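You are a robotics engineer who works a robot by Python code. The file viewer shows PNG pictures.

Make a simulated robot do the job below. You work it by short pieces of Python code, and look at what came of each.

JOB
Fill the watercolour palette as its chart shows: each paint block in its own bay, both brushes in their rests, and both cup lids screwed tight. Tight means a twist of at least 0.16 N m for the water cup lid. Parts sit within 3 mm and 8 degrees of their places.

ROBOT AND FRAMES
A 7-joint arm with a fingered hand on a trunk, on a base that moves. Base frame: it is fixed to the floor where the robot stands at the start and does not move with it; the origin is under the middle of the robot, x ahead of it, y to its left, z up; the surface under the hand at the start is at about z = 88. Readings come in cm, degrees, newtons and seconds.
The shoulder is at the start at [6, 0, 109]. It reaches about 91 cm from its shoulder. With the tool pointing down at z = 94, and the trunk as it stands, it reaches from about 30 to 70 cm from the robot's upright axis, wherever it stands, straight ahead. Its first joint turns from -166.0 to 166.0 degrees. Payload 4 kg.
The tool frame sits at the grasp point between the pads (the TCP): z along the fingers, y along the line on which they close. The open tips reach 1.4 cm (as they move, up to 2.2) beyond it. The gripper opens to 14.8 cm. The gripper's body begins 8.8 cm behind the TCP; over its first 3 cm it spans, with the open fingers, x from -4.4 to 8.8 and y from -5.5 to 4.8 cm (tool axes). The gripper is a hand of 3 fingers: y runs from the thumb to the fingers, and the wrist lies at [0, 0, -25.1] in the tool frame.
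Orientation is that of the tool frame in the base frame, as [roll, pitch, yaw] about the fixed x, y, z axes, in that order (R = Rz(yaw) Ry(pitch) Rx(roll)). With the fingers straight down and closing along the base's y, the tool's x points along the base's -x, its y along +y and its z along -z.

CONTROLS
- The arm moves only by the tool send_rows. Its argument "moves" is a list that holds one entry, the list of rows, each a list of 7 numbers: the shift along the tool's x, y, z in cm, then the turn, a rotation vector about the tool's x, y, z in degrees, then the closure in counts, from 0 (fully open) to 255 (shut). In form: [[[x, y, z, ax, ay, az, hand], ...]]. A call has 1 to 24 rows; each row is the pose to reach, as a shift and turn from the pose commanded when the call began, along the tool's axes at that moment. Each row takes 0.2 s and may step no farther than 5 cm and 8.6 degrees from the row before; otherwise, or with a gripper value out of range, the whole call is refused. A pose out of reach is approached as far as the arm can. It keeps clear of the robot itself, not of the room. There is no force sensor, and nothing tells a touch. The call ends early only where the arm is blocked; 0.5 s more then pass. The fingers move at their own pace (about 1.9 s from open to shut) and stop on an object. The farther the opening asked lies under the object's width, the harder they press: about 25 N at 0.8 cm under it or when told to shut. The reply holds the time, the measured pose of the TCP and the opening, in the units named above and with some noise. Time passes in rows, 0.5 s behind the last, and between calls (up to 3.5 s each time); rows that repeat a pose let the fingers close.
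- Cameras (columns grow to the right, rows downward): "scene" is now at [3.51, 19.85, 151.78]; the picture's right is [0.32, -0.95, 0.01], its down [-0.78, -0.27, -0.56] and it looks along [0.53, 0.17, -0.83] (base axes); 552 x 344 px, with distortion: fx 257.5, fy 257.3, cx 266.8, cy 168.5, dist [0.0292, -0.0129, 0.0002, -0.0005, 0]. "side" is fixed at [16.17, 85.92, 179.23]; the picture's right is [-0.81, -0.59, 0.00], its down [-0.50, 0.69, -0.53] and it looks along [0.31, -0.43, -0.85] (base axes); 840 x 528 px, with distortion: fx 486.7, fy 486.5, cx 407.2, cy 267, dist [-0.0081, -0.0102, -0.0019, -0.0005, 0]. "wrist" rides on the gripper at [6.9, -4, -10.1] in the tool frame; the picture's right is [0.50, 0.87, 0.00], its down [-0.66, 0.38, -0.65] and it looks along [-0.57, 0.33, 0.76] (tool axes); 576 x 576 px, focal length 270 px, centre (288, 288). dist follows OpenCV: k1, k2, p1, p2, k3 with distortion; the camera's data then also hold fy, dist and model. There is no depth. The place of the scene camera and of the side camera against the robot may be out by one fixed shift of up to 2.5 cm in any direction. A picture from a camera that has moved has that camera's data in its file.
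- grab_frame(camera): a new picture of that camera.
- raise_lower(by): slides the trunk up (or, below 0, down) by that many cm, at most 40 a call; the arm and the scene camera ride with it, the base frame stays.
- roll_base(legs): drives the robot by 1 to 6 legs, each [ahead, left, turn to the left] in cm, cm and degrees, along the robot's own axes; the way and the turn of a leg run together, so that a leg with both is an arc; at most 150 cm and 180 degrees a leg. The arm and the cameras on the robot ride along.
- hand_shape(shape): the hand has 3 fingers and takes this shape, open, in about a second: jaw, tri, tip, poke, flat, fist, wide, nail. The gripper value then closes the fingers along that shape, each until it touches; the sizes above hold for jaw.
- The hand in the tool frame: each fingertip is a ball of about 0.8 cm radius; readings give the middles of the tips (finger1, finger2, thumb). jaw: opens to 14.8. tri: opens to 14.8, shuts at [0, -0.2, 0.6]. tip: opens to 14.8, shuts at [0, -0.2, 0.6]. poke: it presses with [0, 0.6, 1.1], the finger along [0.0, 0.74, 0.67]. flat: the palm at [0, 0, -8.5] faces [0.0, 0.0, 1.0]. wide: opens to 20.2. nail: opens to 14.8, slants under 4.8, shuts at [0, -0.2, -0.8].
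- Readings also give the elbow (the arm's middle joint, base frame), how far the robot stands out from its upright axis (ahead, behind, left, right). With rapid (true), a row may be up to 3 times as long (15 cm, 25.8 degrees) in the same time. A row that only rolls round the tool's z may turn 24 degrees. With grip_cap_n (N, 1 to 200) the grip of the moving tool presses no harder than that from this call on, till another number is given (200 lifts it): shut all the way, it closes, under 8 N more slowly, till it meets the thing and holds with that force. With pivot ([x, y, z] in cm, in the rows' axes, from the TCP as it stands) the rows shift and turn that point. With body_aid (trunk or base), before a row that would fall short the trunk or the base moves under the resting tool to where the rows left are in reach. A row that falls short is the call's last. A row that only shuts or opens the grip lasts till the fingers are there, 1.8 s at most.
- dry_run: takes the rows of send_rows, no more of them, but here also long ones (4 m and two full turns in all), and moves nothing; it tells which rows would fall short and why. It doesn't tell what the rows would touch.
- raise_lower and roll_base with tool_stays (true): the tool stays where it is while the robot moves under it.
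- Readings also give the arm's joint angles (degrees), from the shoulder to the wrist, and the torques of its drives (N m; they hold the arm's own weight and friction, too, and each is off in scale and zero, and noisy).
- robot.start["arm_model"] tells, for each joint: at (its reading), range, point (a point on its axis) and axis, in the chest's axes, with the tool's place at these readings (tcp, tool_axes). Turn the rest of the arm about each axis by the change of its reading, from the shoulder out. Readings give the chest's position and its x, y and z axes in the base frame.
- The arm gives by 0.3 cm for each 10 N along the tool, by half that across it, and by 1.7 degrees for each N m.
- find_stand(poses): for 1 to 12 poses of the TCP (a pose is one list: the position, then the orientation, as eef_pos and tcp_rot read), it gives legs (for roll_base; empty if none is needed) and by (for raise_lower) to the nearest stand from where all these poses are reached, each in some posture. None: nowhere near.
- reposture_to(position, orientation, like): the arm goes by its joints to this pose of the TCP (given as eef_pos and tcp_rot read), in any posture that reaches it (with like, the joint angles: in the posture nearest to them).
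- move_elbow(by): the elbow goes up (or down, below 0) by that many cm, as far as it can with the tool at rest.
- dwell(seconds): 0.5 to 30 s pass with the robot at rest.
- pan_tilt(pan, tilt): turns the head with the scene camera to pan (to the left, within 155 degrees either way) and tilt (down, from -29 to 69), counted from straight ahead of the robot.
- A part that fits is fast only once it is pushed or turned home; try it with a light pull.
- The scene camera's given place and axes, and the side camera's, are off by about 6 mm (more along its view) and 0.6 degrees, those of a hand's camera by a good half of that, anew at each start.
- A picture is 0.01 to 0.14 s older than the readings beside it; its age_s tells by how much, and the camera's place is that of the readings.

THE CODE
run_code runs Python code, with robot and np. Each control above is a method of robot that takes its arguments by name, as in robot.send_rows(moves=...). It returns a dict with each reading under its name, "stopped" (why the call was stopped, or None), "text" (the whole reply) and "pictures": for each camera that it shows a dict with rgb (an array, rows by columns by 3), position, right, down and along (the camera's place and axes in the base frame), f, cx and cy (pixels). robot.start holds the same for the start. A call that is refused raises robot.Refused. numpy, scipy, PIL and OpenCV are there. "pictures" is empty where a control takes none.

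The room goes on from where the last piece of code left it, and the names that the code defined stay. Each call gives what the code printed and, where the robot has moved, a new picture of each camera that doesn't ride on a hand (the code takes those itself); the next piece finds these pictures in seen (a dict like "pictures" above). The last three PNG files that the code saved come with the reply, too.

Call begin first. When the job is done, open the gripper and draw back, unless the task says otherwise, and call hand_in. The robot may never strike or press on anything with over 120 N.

Request:
begin()

```text
The code runs in /workdir/runs/start0.
clock: 0.0
eef_pos: [39.72, 1.53, 114.54]
tcp_rot: [-180.0, 0.0, 179.9]
opening: 14.79
shape: jaw
fingertips: [[7.12, 4.09, 0.6], [-7.12, 4.13, 0.57], [-0.03, -8.2, 0.63]]
joint angles: [-17.3, -6.0, -16.1, 107.8, -1.0, 77.6, -88.5]
joint torques: [-0.29, -6.58, -0.67, -6.96, -0.03, -0.03, 0.01]
elbow: [6.43, -1.27, 142.82]
trunk travel left (down, up): [-52.5, 6.5]
robot x, y, heading: [0.06, 0.57, -0.2]
stands out: [47.9, 28.6, 36.2, 26.0]
chest position: [0.83, 1.38, 109.34]
chest axes: [[1.0, -0.0001, -0.007], [0.0, 0.9999, -0.0123], [0.007, 0.0122, 0.9999]]
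head pan, tilt: [19.0, 55.4]
at 0 s; pictures: scene, side
```

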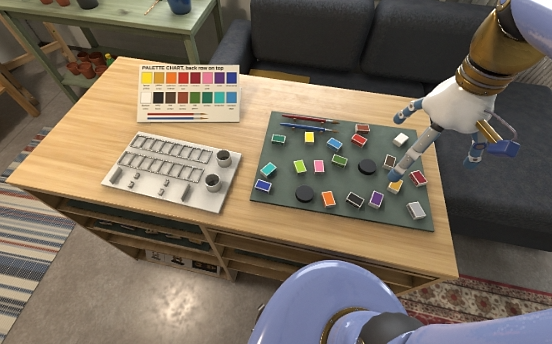

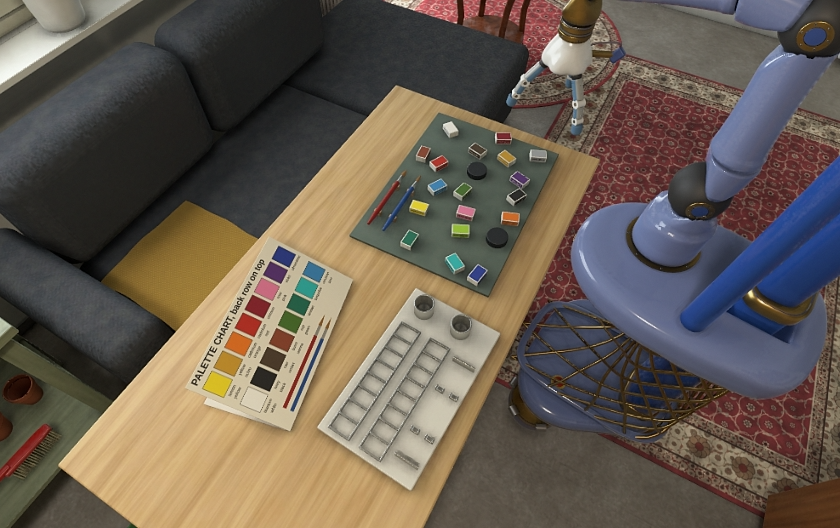

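```python
import numpy as np, cv2, time
from PIL import Image
s=robot.start
print({k:(v if k not in('pictures','text') else '...') for k,v in s.items()})
for k,p in s['pictures'].items():
    print(k,{a:(b if a!='rgb' else b.shape) for a,b in p.items()})
r=robot.grab_frame(camera='wrist')
print(r['text'])
p=r['pictures']['wrist']; print({a:(b if a!='rgb' else b.shape) for a,b in p.items()})
Image.fromarray(p['rgb']).resize((1152,1152),Image.LANCZOS).save('w.png')
Image.fromarray(s['pictures']['side']['rgb'][80:500,170:600]).resize((430*3,420*3),Image.LANCZOS).save('s.png')
Image.fromarray(s['pictures']['scene']['rgb'][50:250,80:460]).resize((380*4,200*4),Image.LANCZOS).save('c.png')
```

```text
{'stopped': None, 'text': '...', 'clock': 0.0, 'eef_pos': [39.72, 1.53, 114.54], 'tcp_rot': [-180.0, 0.0, 179.9], 'opening': 14.79, 'shape': 'jaw', 'fingertips': [[7.12, 4.09, 0.6], [-7.12, 4.13, 0.57], [-0.03, -8.2, 0.63]], 'joint angles': [-17.3, -6.0, -16.1, 107.8, -1.0, 77.6, -88.5], 'joint torques': [-0.29, -6.58, -0.67, -6.96, -0.03, -0.03, 0.01], 'elbow': [6.43, -1.27, 142.82], 'trunk travel left (down, up)': [-52.5, 6.5], 'robot x, y, heading': [0.06, 0.57, -0.2], 'stands out': [47.9, 28.6, 36.2, 26.0], 'chest position': [0.83, 1.38, 109.34], 'chest axes': [[1.0, -0.0001, -0.007], [0.0, 0.9999, -0.0123], [0.007, 0.0122, 0.9999]], 'head pan, tilt': [19.0, 55.4], 'pictures': '...', 'arm_model': {'at': [-17.34, -5.98, -16.09, 107.8, -0.99, 77.55, -88.48], 'range': [[-164.0, 164.0], [-84.0, 118.0], [-147.0, 147.0], [2.0, 147.0], [-164.0, 164.0], [-115.0, 115.0], [-172.0, 172.0]], 'point': [[5.35, -1.13, -16.4], [5.23, -1.33, -0.22], [4.16, -1.77, 9.81], [5.28, -2.72, 33.61], [16.15, -2.52, 35.1], [37.68, -1.83, 30.67], [37.78, -1.66, 23.67]], 'axis': [[0.007, 0.0123, -0.9999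], [-0.2981, 0.9545, 0.0096], [-0.1065, -0.0432, 0.9934], [-0.0235, 0.9989, 0.041], [0.979, 0.0313, -0.2014], [-0.027, 0.9993, 0.024], [0.0137, 0.0244, -0.9996]], 'slides': [False, False, False, False, False, False, False], 'tcp': [38.02, -1.22, 5.61], 'tool_axes': [[-0.9999, -0.0001, -0.0137], [-0.0004, 0.9997, 0.0244], [0.0137, 0.0244, -0.9996]]}}
scene {'position': array([  3.51,  19.85, 151.78]), 'right': array([ 0.3249, -0.9457,  0.0093]), 'down': array([-0.7824, -0.2743, -0.5591]), 'along': array([ 0.5313,  0.1744, -0.829 ]), 'f': 257.5, 'cx': 266.8, 'cy': 168.5, 'fy': 257.3, 'dist': array([ 0.0292, -0.0129,  0.0002, -0.0005,  0.    ]), 'model': 'radial', 'age_s': 0.023, 'rgb': (344, 552, 3)}
wrist {'position': array([ 32.85,  -2.41, 124.71]), 'right': array([-5.005e-01,  8.657e-01,  5.000e-04]), 'down': array([0.6549, 0.3784, 0.6542]), 'along': array([ 0.5661,  0.3277, -0.7564]), 'f': 269.7, 'cx': 288.0, 'cy': 288.0, 'age_s': 0.032, 'rgb': (576, 576, 3)}
side {'position': array([ 16.17,  85.92, 179.23]), 'right': array([-0.8101, -0.5864,  0.    ]), 'down': array([-0.4959,  0.6851, -0.5336]), 'along': array([ 0.3129, -0.4322, -0.8458]), 'f': 486.7, 'cx': 407.2, 'cy': 267.0, 'fy': 486.5, 'dist': array([-0.0081, -0.0102, -0.0019, -0.0005,  0.    ]), 'model': 'radial', 'age_s': 0.046, 'rgb': (528, 840, 3)}
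taken
{'position': array([ 32.85,  -2.41, 124.71]), 'right': array([-5.005e-01,  8.657e-01,  5.000e-04]), 'down': array([0.6549, 0.3784, 0.6542]), 'along': array([ 0.5661,  0.3277, -0.7564]), 'f': 269.7, 'cx': 288.0, 'cy': 288.0, 'age_s': 0.032, 'rgb': (576, 576, 3)}
at 0 s; pictures: w.png, s.png, c.png
```

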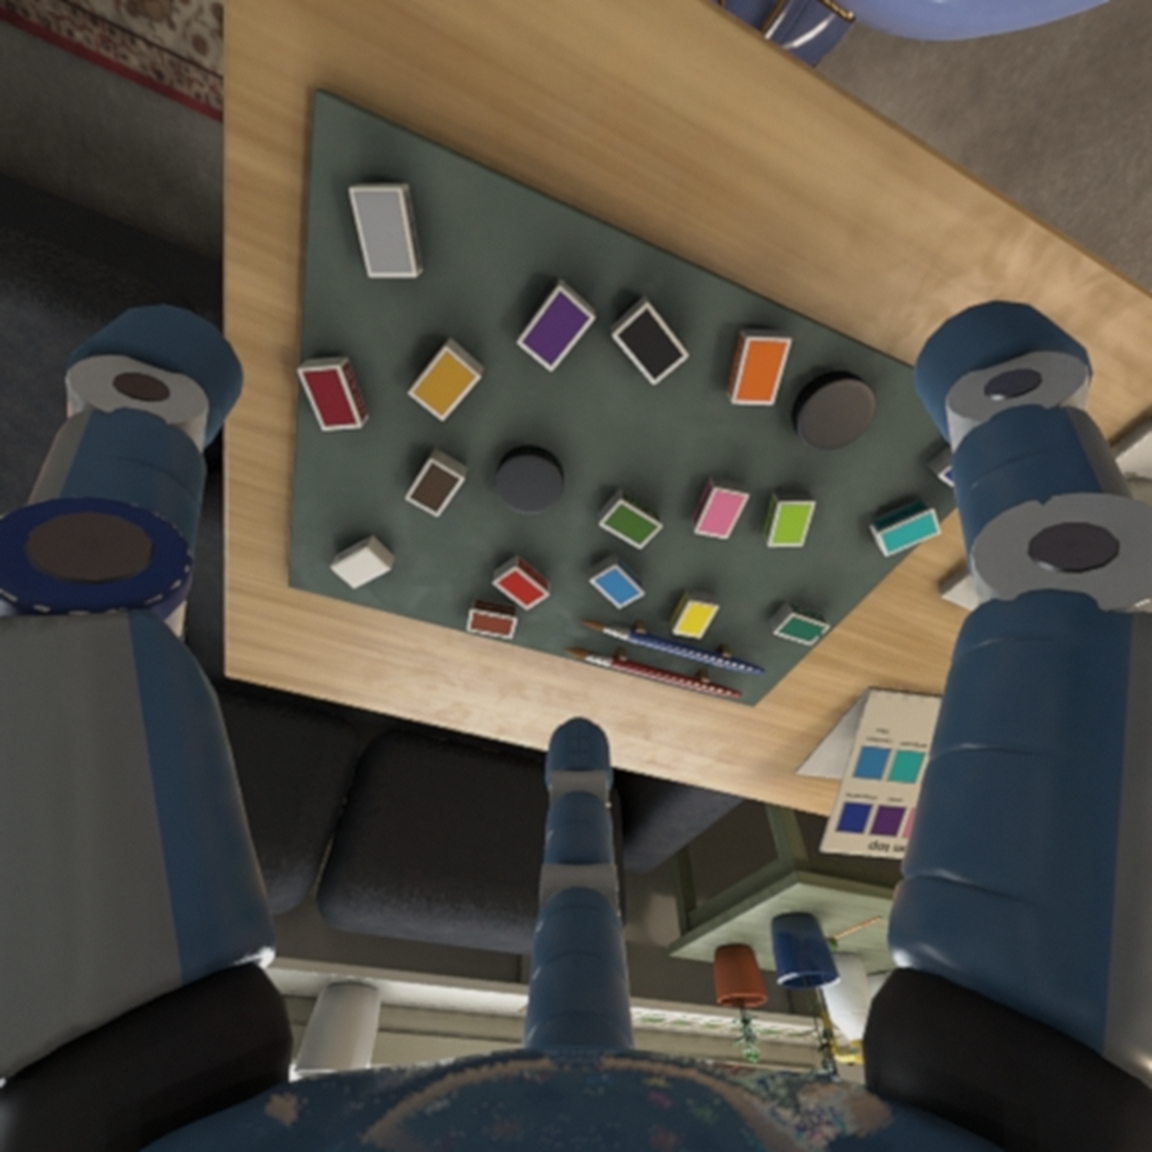

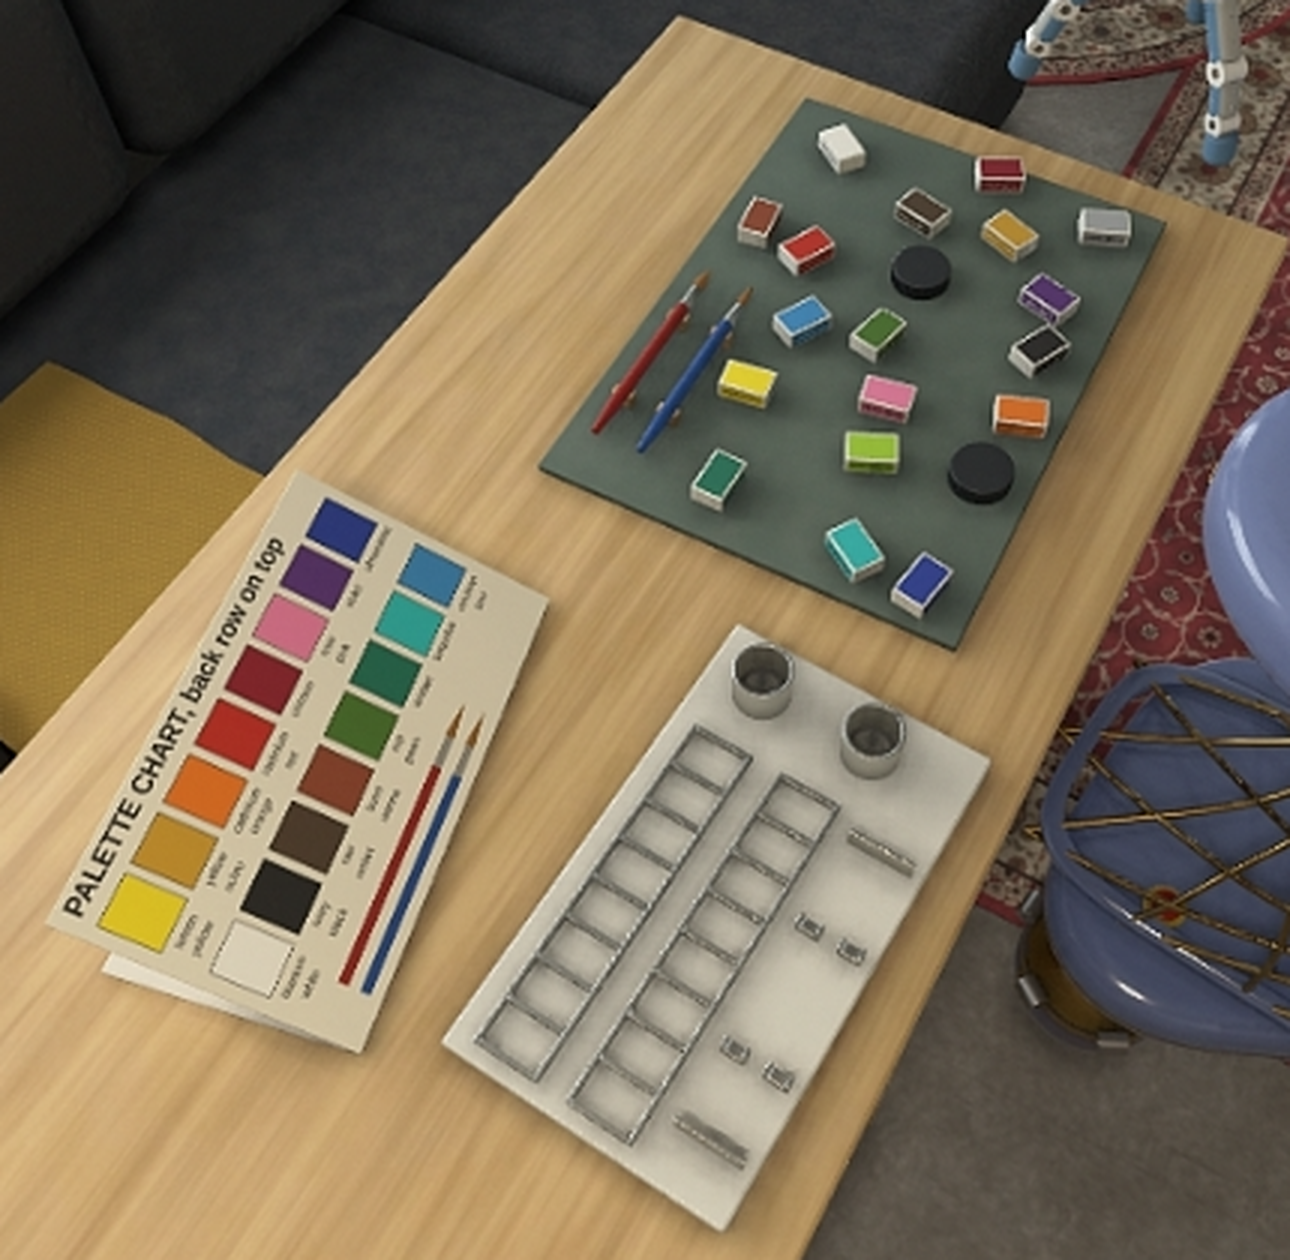

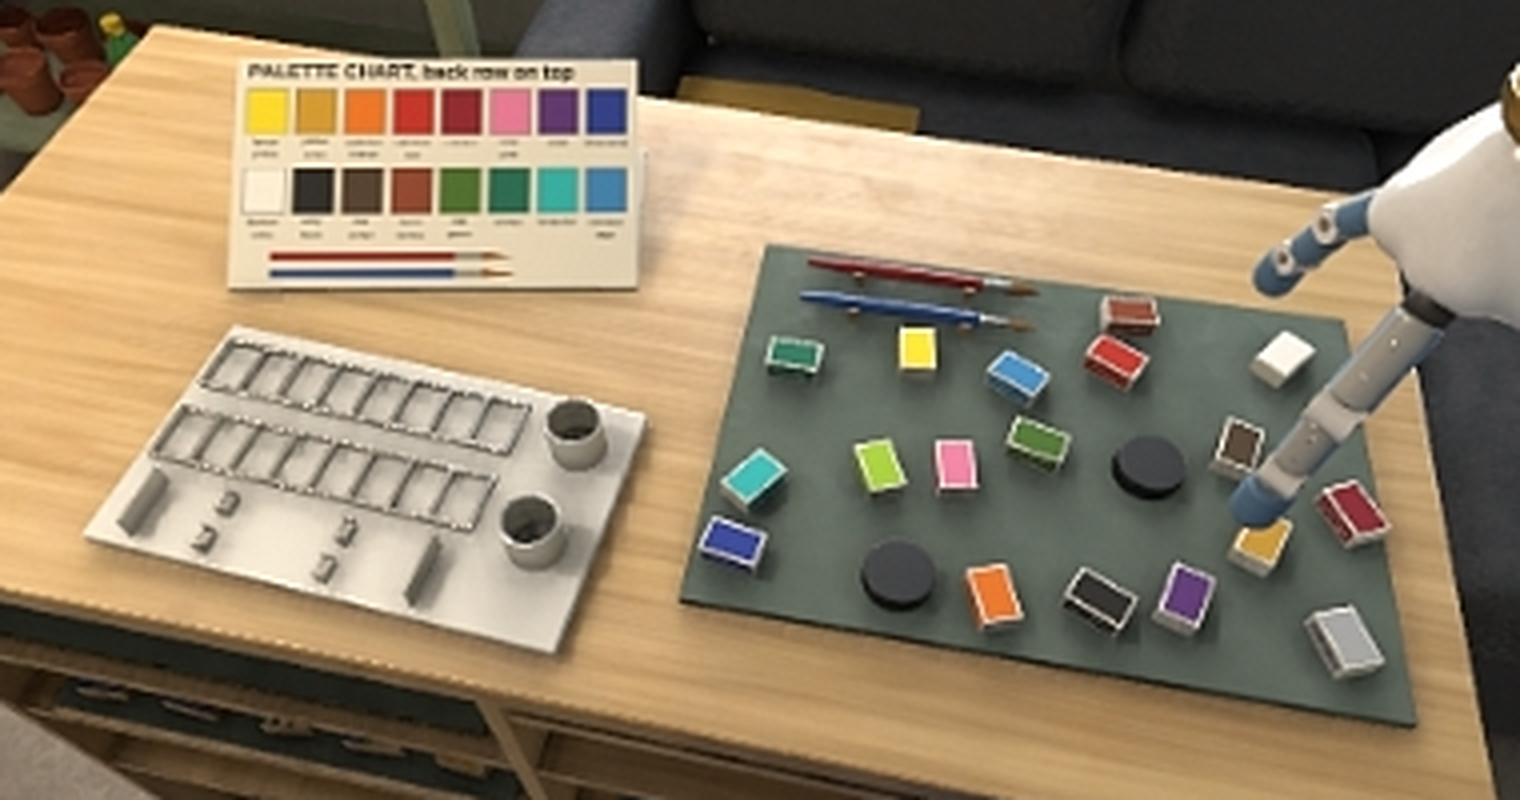

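```python
from scipy.spatial.transform import Rotation as Rot
from scipy.optimize import least_squares
np.set_printoptions(precision=3,suppress=True,linewidth=160)
def Rof(rpy): return Rot.from_euler('xyz',rpy,degrees=True).as_matrix()
def rpyof(R): return Rot.from_matrix(R).as_euler('xyz',degrees=True)
def camR(p): return np.array([p['right'],p['down'],p['along']]).T
def Kof(p): return np.array([[p['f'],0,p['cx']],[0,p.get('fy',p['f']),p['cy']],[0,0,1.]])
def ray(p,uv):
    uv=np.atleast_2d(np.array(uv,float))
    n=cv2.undistortPoints(uv.reshape(-1,1,2),Kof(p),np.array(p.get('dist',np.zeros(5)),float)).reshape(-1,2)
    d=np.c_[n,np.ones(len(n))]@camR(p).T
    return d/np.linalg.norm(d,axis=1,keepdims=True)
def hit(p,uv,z):
    d=ray(p,uv); t=(z-p['position'][2])/d[:,2]
    return p['position']+d*t[:,None]
def proj(p,X):
    X=np.atleast_2d(np.array(X,float)); c=(X-p['position'])@camR(p)
    uv,_=cv2.projectPoints(c.reshape(-1,1,3),np.zeros(3),np.zeros(3),Kof(p),np.array(p.get('dist',np.zeros(5)),float))
    return uv.reshape(-1,2)
def tri(obs):
    A=np.zeros((3,3));b=np.zeros(3)
    for p,uv in obs:
        d=ray(p,uv)[0];M=np.eye(3)-np.outer(d,d);A+=M;b+=M@p['position']
    X=np.linalg.solve(A,b)
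    return X,[np.round(proj(p,X)[0]-uv,1) for p,uv in obs]
W0=p; S0=s['pictures']['side']; C0=s['pictures']['scene']
sd=lambda u,v:(170+(u+.5)/3-.5,80+(v+.5)/3-.5)
sc=lambda u,v:(80+(u+.5)/4-.5,50+(v+.5)/4-.5)
w2=lambda u,v:((u+.5)/2-.5,(v+.5)/2-.5)
print(tri([(W0,w2(318,90)),(S0,sd(1165,222)),(C0,sc(1415,720))]))
print(tri([(W0,w2(753,706)),(S0,sd(540,466)),(C0,sc(767,245))]))
print(tri([(W0,w2(290,585)),(S0,sd(806,98)),(C0,sc(1343,320))]))
print(tri([(S0,sd(955,648)),(C0,sc(682,598))]))
for a,b in [((740,625),(647,414)),((990,762),(555,650)),((722,1228),(85,535)),((443,1042),(235,326))]:
    print('pal',tri([(S0,sd(*a)),(C0,sc(*b))]))
print('cup',tri([(S0,sd(763,667)),(C0,sc(574,420))]),tri([(S0,sd(874,728)),(C0,sc(529,517))]))
print('orange',tri([(W0,w2(761,370)),(S0,sd(1022,410)),(C0,sc(993,592))]))
for sh in ['jaw','tri','tip','nail']:
    r=robot.hand_shape(shape=sh)
    print(sh,r['opening'],r['fingertips'])
    for c in [100,150,180,200,220,240,255]:
        r=robot.send_rows(moves=[[[0,0,0,0,0,0,c]]*2])
        print('  ',c,r['opening'],r['fingertips'],r['clock'])
print(r['text'])
```

```text
(array([ 39.321, -13.366,  87.777]), [array([ 6.6, 11.5]), array([-0.3, -3.9]), array([-0. ,  5.1])])
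(array([66.375, 39.721, 88.655]), [array([ 0.1, -0.5]), array([-1.3, -3.6]), array([-1.6,  1.8])])
(array([73.884, -8.025, 88.094]), [array([3.6, 0.1]), array([-1.3, -4.4]), array([-0.7,  3. ])])
(array([32.45 , 34.54 , 87.834]), [array([-2. , -3.2]), array([-1.8,  2.3])])
pal (array([45.685, 42.449, 88.903]), [array([-1.8, -3.4]), array([-1.7,  2.1])])
pal (array([25.924, 41.027, 88.169]), [array([-2.4, -3.2]), array([-2. ,  2.5])])
pal (array([23.391, 75.623, 88.397]), [array([-2.1, -2.7]), array([-1.6,  1.5])])
pal (array([43.317, 77.046, 88.676]), [array([-1.8, -3.1]), array([-1.4,  1.5])])
cup (array([41.309, 45.932, 92.289]), [array([-1.6, -2.8]), array([-1.4,  1.8])]) (array([32.817, 45.407, 92.276]), [array([-1.9, -2.9]), array([-1.6,  2. ])])
orange (array([38.386, 14.417, 89.995]), [array([-1.2,  5. ]), array([-0.4, -2.5]), array([-1.5,  3.6])])
jaw 14.79 [[7.12, 4.09, 0.6], [-7.12, 4.13, 0.57], [-0.03, -8.2, 0.63]]
   100 8.92 [[4.5, 2.61, 0.7], [-4.5, 2.63, 0.65], [-0.01, -5.22, 0.57]] 3.5
   150 6.18 [[3.29, 1.84, 0.56], [-3.29, 1.92, 0.61], [0.0, -3.86, 0.62]] 5.0
   180 4.15 [[2.44, 1.42, 0.53], [-2.47, 1.28, 0.57], [0.01, -2.85, 0.57]] 6.5
   200 3.16 [[1.77, 1.02, 0.39], [-1.68, 1.0, 0.43], [-0.01, -2.22, 0.52]] 7.3
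   220 1.96 [[1.41, 0.81, 0.54], [-1.42, 0.82, 0.6], [0.02, -1.78, 0.63]] 8.1
   240 0.95 [[0.7, 0.38, 0.32], [-0.64, 0.33, 0.27], [-0.05, -0.72, 0.4]] 9.2
   255 0.0 [[0.52, 0.33, 0.57], [-0.56, 0.35, 0.55], [0.01, -0.46, 0.51]] 10.3
tri 14.08 [[6.76, 3.88, 0.81], [-6.68, 3.88, 0.79], [-0.06, -7.61, 0.92]]
   100 8.97 [[4.57, 2.6, 0.64], [-4.6, 2.55, 0.54], [-0.02, -5.28, 0.61]] 13.2
   150 5.88 [[3.41, 1.93, 0.64], [-3.3, 1.91, 0.58], [0.02, -3.83, 0.6]] 14.3
   180 4.39 [[2.55, 1.56, 0.66], [-2.46, 1.39, 0.6], [0.04, -2.96, 0.64]] 15.7
   200 3.37 [[1.97, 1.24, 0.54], [-2.13, 1.21, 0.67], [-0.02, -2.33, 0.58]] 16.9
   220 2.02 [[1.6, 0.92, 0.61], [-1.45, 0.78, 0.61], [0.01, -1.81, 0.59]] 18.2
   240 1.14 [[0.63, 0.36, 0.26], [-0.61, 0.29, 0.22], [-0.01, -0.72, 0.32]] 19.6
   255 0.0 [[0.59, 0.27, 0.47], [-0.67, 0.32, 0.5], [-0.06, -0.54, 0.56]] 20.9
tip 13.71 [[6.58, 3.74, 0.76], [-6.4, 3.67, 0.78], [-0.01, -7.62, 0.77]]
   100 8.95 [[4.48, 2.58, 0.62], [-4.62, 2.57, 0.63], [-0.05, -5.31, 0.57]] 23.9
   150 5.91 [[3.26, 1.89, 0.55], [-3.29, 1.89, 0.59], [0.05, -3.83, 0.58]] 25.1
   180 4.17 [[2.5, 1.4, 0.68], [-2.65, 1.54, 0.63], [0.01, -2.89, 0.6]] 26.2
   200 3.41 [[2.09, 1.33, 0.6], [-2.02, 1.14, 0.63], [0.01, -2.46, 0.51]] 27.1
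   220 1.97 [[1.47, 0.87, 0.6], [-1.54, 0.91, 0.64], [-0.07, -1.82, 0.6]] 28.3
   240 0.85 [[1.12, 0.65, 0.54], [-1.06, 0.65, 0.54], [0.04, -1.21, 0.61]] 29.4
   255 0.0 [[0.51, 0.45, 0.62], [-0.51, 0.37, 0.61], [0.02, -0.51, 0.61]] 30.5
nail 13.99 [[6.64, 3.78, 0.78], [-6.56, 3.76, 0.82], [0.02, -7.64, 0.8]]
   100 9.17 [[4.53, 2.53, 0.62], [-4.58, 2.61, 0.6], [-0.03, -5.42, 0.58]] 33.3
   150 6.06 [[3.26, 1.93, -0.1], [-3.29, 1.92, -0.16], [0.07, -3.8, 0.05]] 34.8
   180 4.56 [[2.57, 1.43, -0.79], [-2.47, 1.33, -0.78], [-0.04, -3.03, -0.81]] 36.5
   200 3.13 [[1.93, 1.16, -0.8], [-2.05, 1.16, -0.85], [0.03, -2.4, -0.76]] 37.8
   220 1.98 [[1.48, 0.8, -0.87], [-1.39, 0.85, -0.89], [0.05, -1.77, -0.81]] 39.0
   240 0.84 [[0.98, 0.63, -0.77], [-0.98, 0.63, -0.86], [0.01, -1.31, -0.79]] 40.1
   255 0.0 [[0.58, 0.3, -0.99], [-0.42, 0.37, -0.83], [-0.09, -0.5, -0.88]] 41.2
clock: 41.2
eef_pos: [39.49, 1.5, 114.5]
tcp_rot: [-180.0, -0.1, 179.9]
opening: 0.0
shape: nail
fingertips: [[0.58, 0.3, -0.99], [-0.42, 0.37, -0.83], [-0.09, -0.5, -0.88]]
joint angles: [-17.2, -6.2, -16.1, 108.1, -1.1, 77.5, -88.5]
joint torques: [-0.45, -6.59, -0.64, -7.03, -0.05, -0.03, 0.02]
elbow: [6.18, -0.94, 143.15]
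joints allow a turn about the tool's z of: [260.0, -80.0]
trunk travel left (down, up): [-52.5, 6.5]
robot x, y, heading: [0.06, 0.57, -0.2]
stands out: [45.3, 28.6, 36.2, 26.0]
chest position: [0.83, 1.37, 109.34]
chest axes: [[1.0, -0.0001, -0.007], [0.0, 0.9999, -0.0122], [0.007, 0.0122, 0.9999]]
head pan, tilt: [19.0, 55.4]
at 41 s; pictures: scene, side
```

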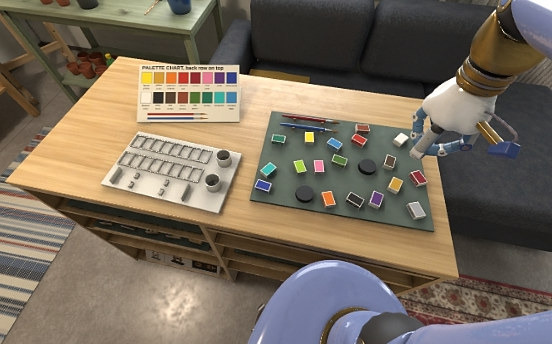

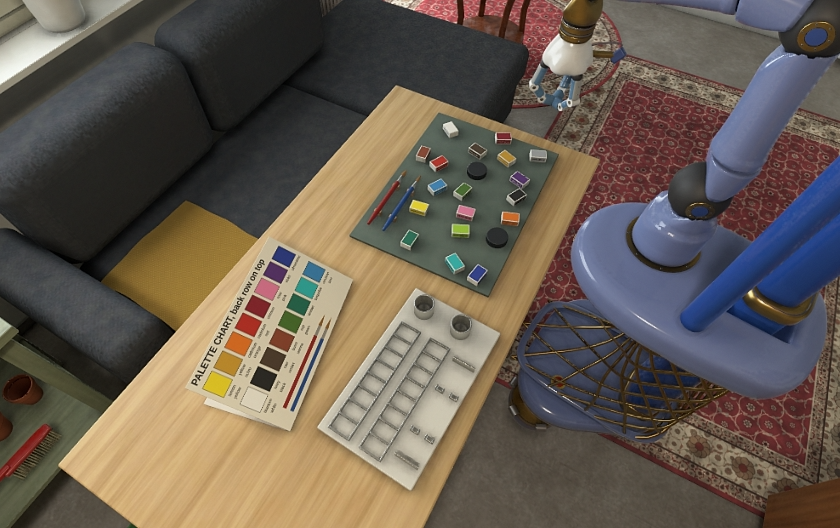

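```python
P=[];
for i in range(8):
    r=robot.dwell(seconds=0.5); P.append(r['eef_pos']+r['tcp_rot']+r['joint angles'])
print(np.array(P))
Q=[]
for i in range(5):
    g=robot.grab_frame(camera='wrist'); Q.append(np.r_[g['pictures']['wrist']['position'],g['pictures']['wrist']['along']])
print(np.array(Q)); print(g.keys())
Image.fromarray(g['pictures']['wrist']['rgb']).resize((1152,1152),Image.LANCZOS).save('w.png')
r=robot.hand_shape(shape='jaw')
r=robot.send_rows(moves=[[[0,0,0,0,0,0,200]]*2]); print(r['pictures'].keys())
r=robot.dwell(seconds=1.0);print(r['fingertips'],r['opening'])
g=robot.grab_frame(camera='wrist')
Image.fromarray(g['pictures']['wrist']['rgb']).resize((1152,1152),Image.LANCZOS).save('w2.png')
```

```text
[[  39.49    1.5   114.5  -180.     -0.1   179.9   -17.2    -6.2   -16.1   108.1    -1.1    77.5   -88.5 ]
 [  39.49    1.5   114.5  -179.9    -0.1   179.9   -17.2    -6.2   -16.1   108.1    -1.1    77.5   -88.5 ]
 [  39.49    1.5   114.5  -180.     -0.1   179.9   -17.2    -6.2   -16.1   108.1    -1.1    77.5   -88.5 ]
 [  39.49    1.5   114.5  -180.     -0.1   179.9   -17.2    -6.2   -16.1   108.1    -1.1    77.5   -88.5 ]
 [  39.49    1.5   114.5  -179.9    -0.1   179.9   -17.2    -6.2   -16.1   108.1    -1.1    77.5   -88.5 ]
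 [  39.49    1.5   114.5  -180.     -0.1   179.9   -17.2    -6.2   -16.1   108.1    -1.1    77.5   -88.5 ]
 [  39.49    1.5   114.5  -179.9    -0.1   179.9   -17.2    -6.2   -16.1   108.1    -1.1    77.5   -88.5 ]
 [  39.49    1.5   114.5  -179.9    -0.1   179.9   -17.2    -6.2   -16.1   108.1    -1.1    77.5   -88.5 ]]
[[ 32.61   -2.67  124.63    0.566   0.327  -0.757]
 [ 32.61   -2.67  124.63    0.566   0.327  -0.757]
 [ 32.61   -2.67  124.63    0.566   0.327  -0.757]
 [ 32.61   -2.67  124.63    0.566   0.327  -0.757]
 [ 32.61   -2.67  124.63    0.566   0.327  -0.757]]
dict_keys(['stopped', 'text', 'taken', 'pictures'])
dict_keys([])
[[2.06, 1.18, 0.7], [-2.08, 1.18, 0.58], [0.07, -2.33, 0.62]] 3.15
at 50 s; pictures: scene, side, w.png, w2.png
```

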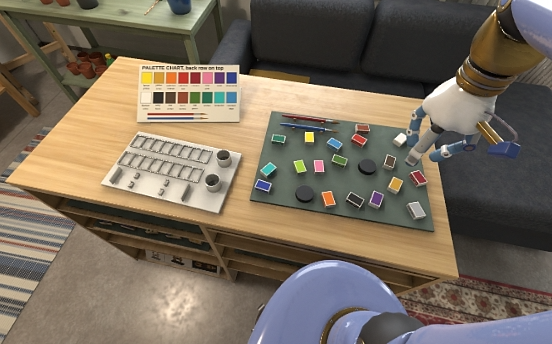

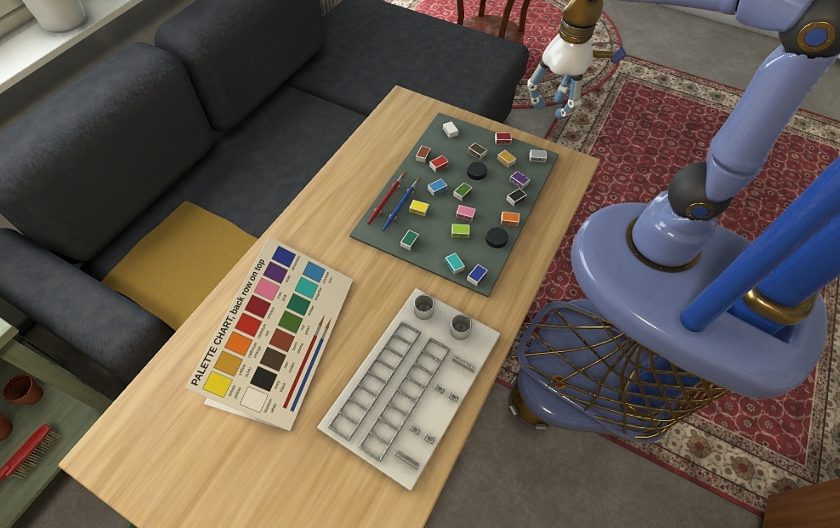

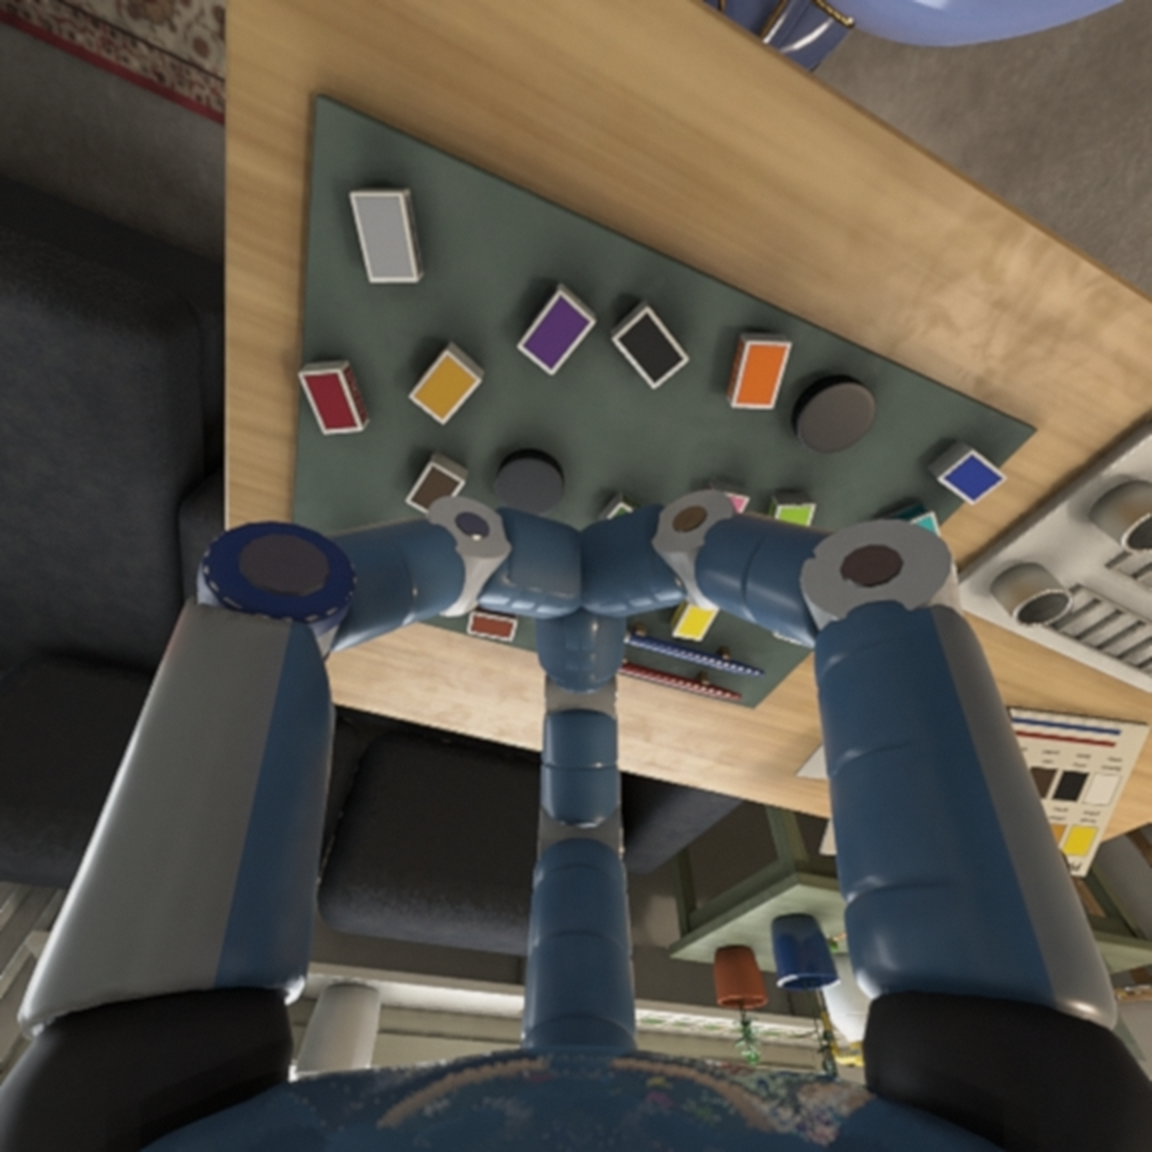

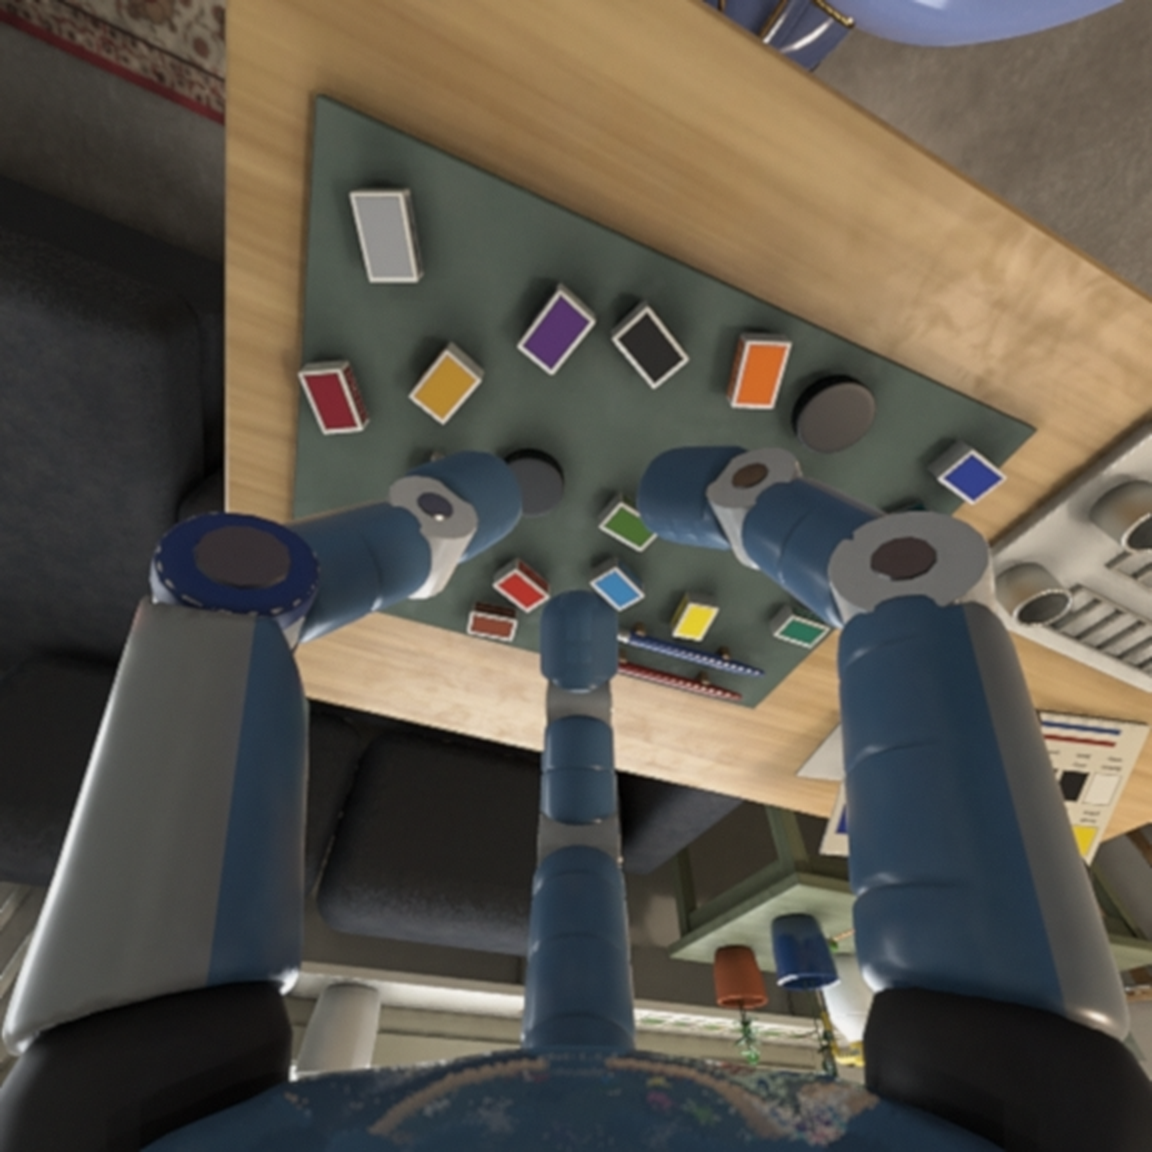

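```python
import pickle,os
ST={'r':r,'hand':200}
def upd(r):
    ST['r']=r
    if r.get('stopped'): print('STOPPED:',r['stopped'])
    return r
def cur():
    r=ST['r']; return np.array(r['eef_pos'],float),Rof(r['tcp_rot'])
def Rdown(yaw):
    # yaw = 0: start orientation; positive = anticlockwise seen from above
    return Rot.from_euler('z',yaw,degrees=True).as_matrix()@np.diag([-1.,1,-1])
def yawof(R):
    M=R@np.diag([-1.,1,-1]); return np.degrees(np.arctan2(M[1,0],M[0,0]))
def rel(d,rv=(0,0,0),hand=None,step=3.0,ang=6.0,hold=0,**kw):
    # shift d and turn rv in tool axes from the commanded pose; one call
    if hand is None: hand=ST['hand']
    d=np.array(d,float);rv=np.array(rv,float)
    n=int(max(1,np.ceil(np.linalg.norm(d)/step),np.ceil(np.linalg.norm(rv)/ang)))
    if n>=3:
        w=np.ones(n+1);w[0]=w[-1]=.5;f=np.cumsum(w)/w.sum()
    else: f=np.arange(1,n+1)/n
    rows=[[*map(float,d*a),*map(float,rv*a),int(hand)] for a in f]
    rows+= [rows[-1]]*hold
    ST['hand']=hand
    return upd(robot.send_rows(moves=[rows],**kw))
def goto(p,R=None,hand=None,step=3.0,ang=6.0,fix=1,**kw):
    p=np.array(p,float)
    for it in range(20):
        p0,R0=cur()
        if R is None: R=R0
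        d=R0.T@(p-p0); rv=np.degrees(Rot.from_matrix(R0.T@R).as_rotvec())
        n=max(np.linalg.norm(d)/step,np.linalg.norm(rv)/ang)
        fr=min(1,22/n) if n>0 else 1
        r=rel(d*fr,rv*fr,hand,step,ang,**kw)
        if r['stopped']: return r
        if fr==1:
            p0,R0=cur(); e=np.linalg.norm(p-p0); ea=np.degrees(Rot.from_matrix(R0.T@R).magnitude())
            if e>1.0: print('far off',p-p0,r['text']); return r
            if fix<=0 or (e<0.04 and ea<0.25): return r
            fix-=1
    return r
def grip(c,n=2,**kw):
    ST['hand']=c
    return upd(robot.send_rows(moves=[[[0,0,0,0,0,0,int(c)]]*n],**kw))
def wait(t=0.5): return upd(robot.dwell(seconds=t))
PICS=[]
def snap(cam='wrist'):
    g=robot.grab_frame(camera=cam)['pictures'][cam]
    g=dict(g); g['tp'],g['tR']=cur(); g['r']={k:v for k,v in ST['r'].items() if k not in('pictures',)}
    g['id']=len(PICS); PICS.append(g); return g
def save(img,name,sc=2):
    im=Image.fromarray(np.ascontiguousarray(img)); im.resize((int(im.width*sc),int(im.height*sc)),Image.LANCZOS).save(name)
def show(keys=('eef_pos','tcp_rot','opening','fingertips','joint angles','joint torques')):
    print({k:ST['r'].get(k) for k in keys})
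grip(0); wait(1); show()
g=snap(); print(g['tR'].T@(g['position']-g['tp']), g['tR'].T@camR(g))
V=[]
for pos,yaw in [((45,10,106),0),((45,10,106),-45),((45,10,106),-90),((48,20,104),-90),((48,20,104),-30)]:
    goto(pos,Rdown(yaw)); wait(0.5); g=snap(); V.append(g); show(('eef_pos','tcp_rot','joint angles'))
    print(g['tR'].T@(g['position']-g['tp']))
print(ST['r']['text'])
save(V[0]['rgb'],'a.png');save(V[2]['rgb'],'b.png');save(V[4]['rgb'],'c.png')
```

```text
{'eef_pos': [39.49, 1.5, 114.5], 'tcp_rot': [-180.0, -0.1, 179.9], 'opening': 14.66, 'fingertips': [[7.05, 4.11, 0.5], [-7.07, 4.17, 0.62], [-0.02, -8.25, 0.61]], 'joint angles': [-17.2, -6.2, -16.1, 108.1, -1.1, 77.5, -88.5], 'joint torques': [-0.47, -6.52, -0.67, -7.05, -0.05, -0.02, 0.02]}
[  6.89   -4.182 -10.118] [[ 0.501 -0.654 -0.566]
 [ 0.865  0.379  0.328]
 [-0.    -0.655  0.756]]
{'eef_pos': [44.95, 9.9, 106.03], 'tcp_rot': [180.0, 0.4, -180.0], 'joint angles': [-21.7, 7.7, -10.1, 108.0, 2.1, 63.7, -79.2]}
[  6.84   -3.97  -10.118]
{'eef_pos': [45.23, 10.0, 106.03], 'tcp_rot': [179.8, -0.1, 135.2], 'joint angles': [-24.7, 8.1, -13.6, 107.4, 3.0, 64.0, -35.3]}
[  6.983  -4.034 -10.212]
{'eef_pos': [45.06, 9.96, 105.88], 'tcp_rot': [180.0, 0.2, 90.0], 'joint angles': [-28.1, 8.4, -17.2, 107.6, 3.2, 64.0, 9.8]}
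[  6.784  -4.03  -10.204]
{'eef_pos': [47.94, 20.03, 104.13], 'tcp_rot': [179.8, -0.1, 90.0], 'joint angles': [-36.2, 18.7, -14.9, 96.7, 5.9, 64.5, 19.6]}
[  6.848  -3.905 -10.112]
{'eef_pos': [48.12, 20.1, 103.9], 'tcp_rot': [180.0, -0.1, 150.1], 'joint angles': [-26.9, 18.7, -3.5, 96.4, 2.0, 64.3, -37.4]}
[  6.926  -3.995 -10.108]
clock: 69.0
eef_pos: [48.12, 20.1, 103.9]
tcp_rot: [180.0, -0.1, 150.1]
opening: 14.66
shape: jaw
fingertips: [[7.05, 4.11, 0.5], [-7.07, 4.17, 0.62], [-0.02, -8.25, 0.61]]
joint angles: [-26.9, 18.7, -3.5, 96.4, 2.0, 64.3, -37.4]
joint torques: [-0.39, -13.15, -1.07, -6.68, 0.0, 0.0, 0.02]
elbow: [18.75, 6.12, 139.84]
trunk travel left (down, up): [-52.5, 6.5]
robot x, y, heading: [0.06, 0.57, -0.2]
stands out: [57.2, 28.6, 36.2, 26.0]
chest position: [0.83, 1.38, 109.38]
chest axes: [[1.0, -0.0001, -0.0071], [0.0, 0.9999, -0.0123], [0.0071, 0.0123, 0.9999]]
head pan, tilt: [19.0, 55.4]
at 69 s; pictures: scene, side, a.png, b.png, c.png
```

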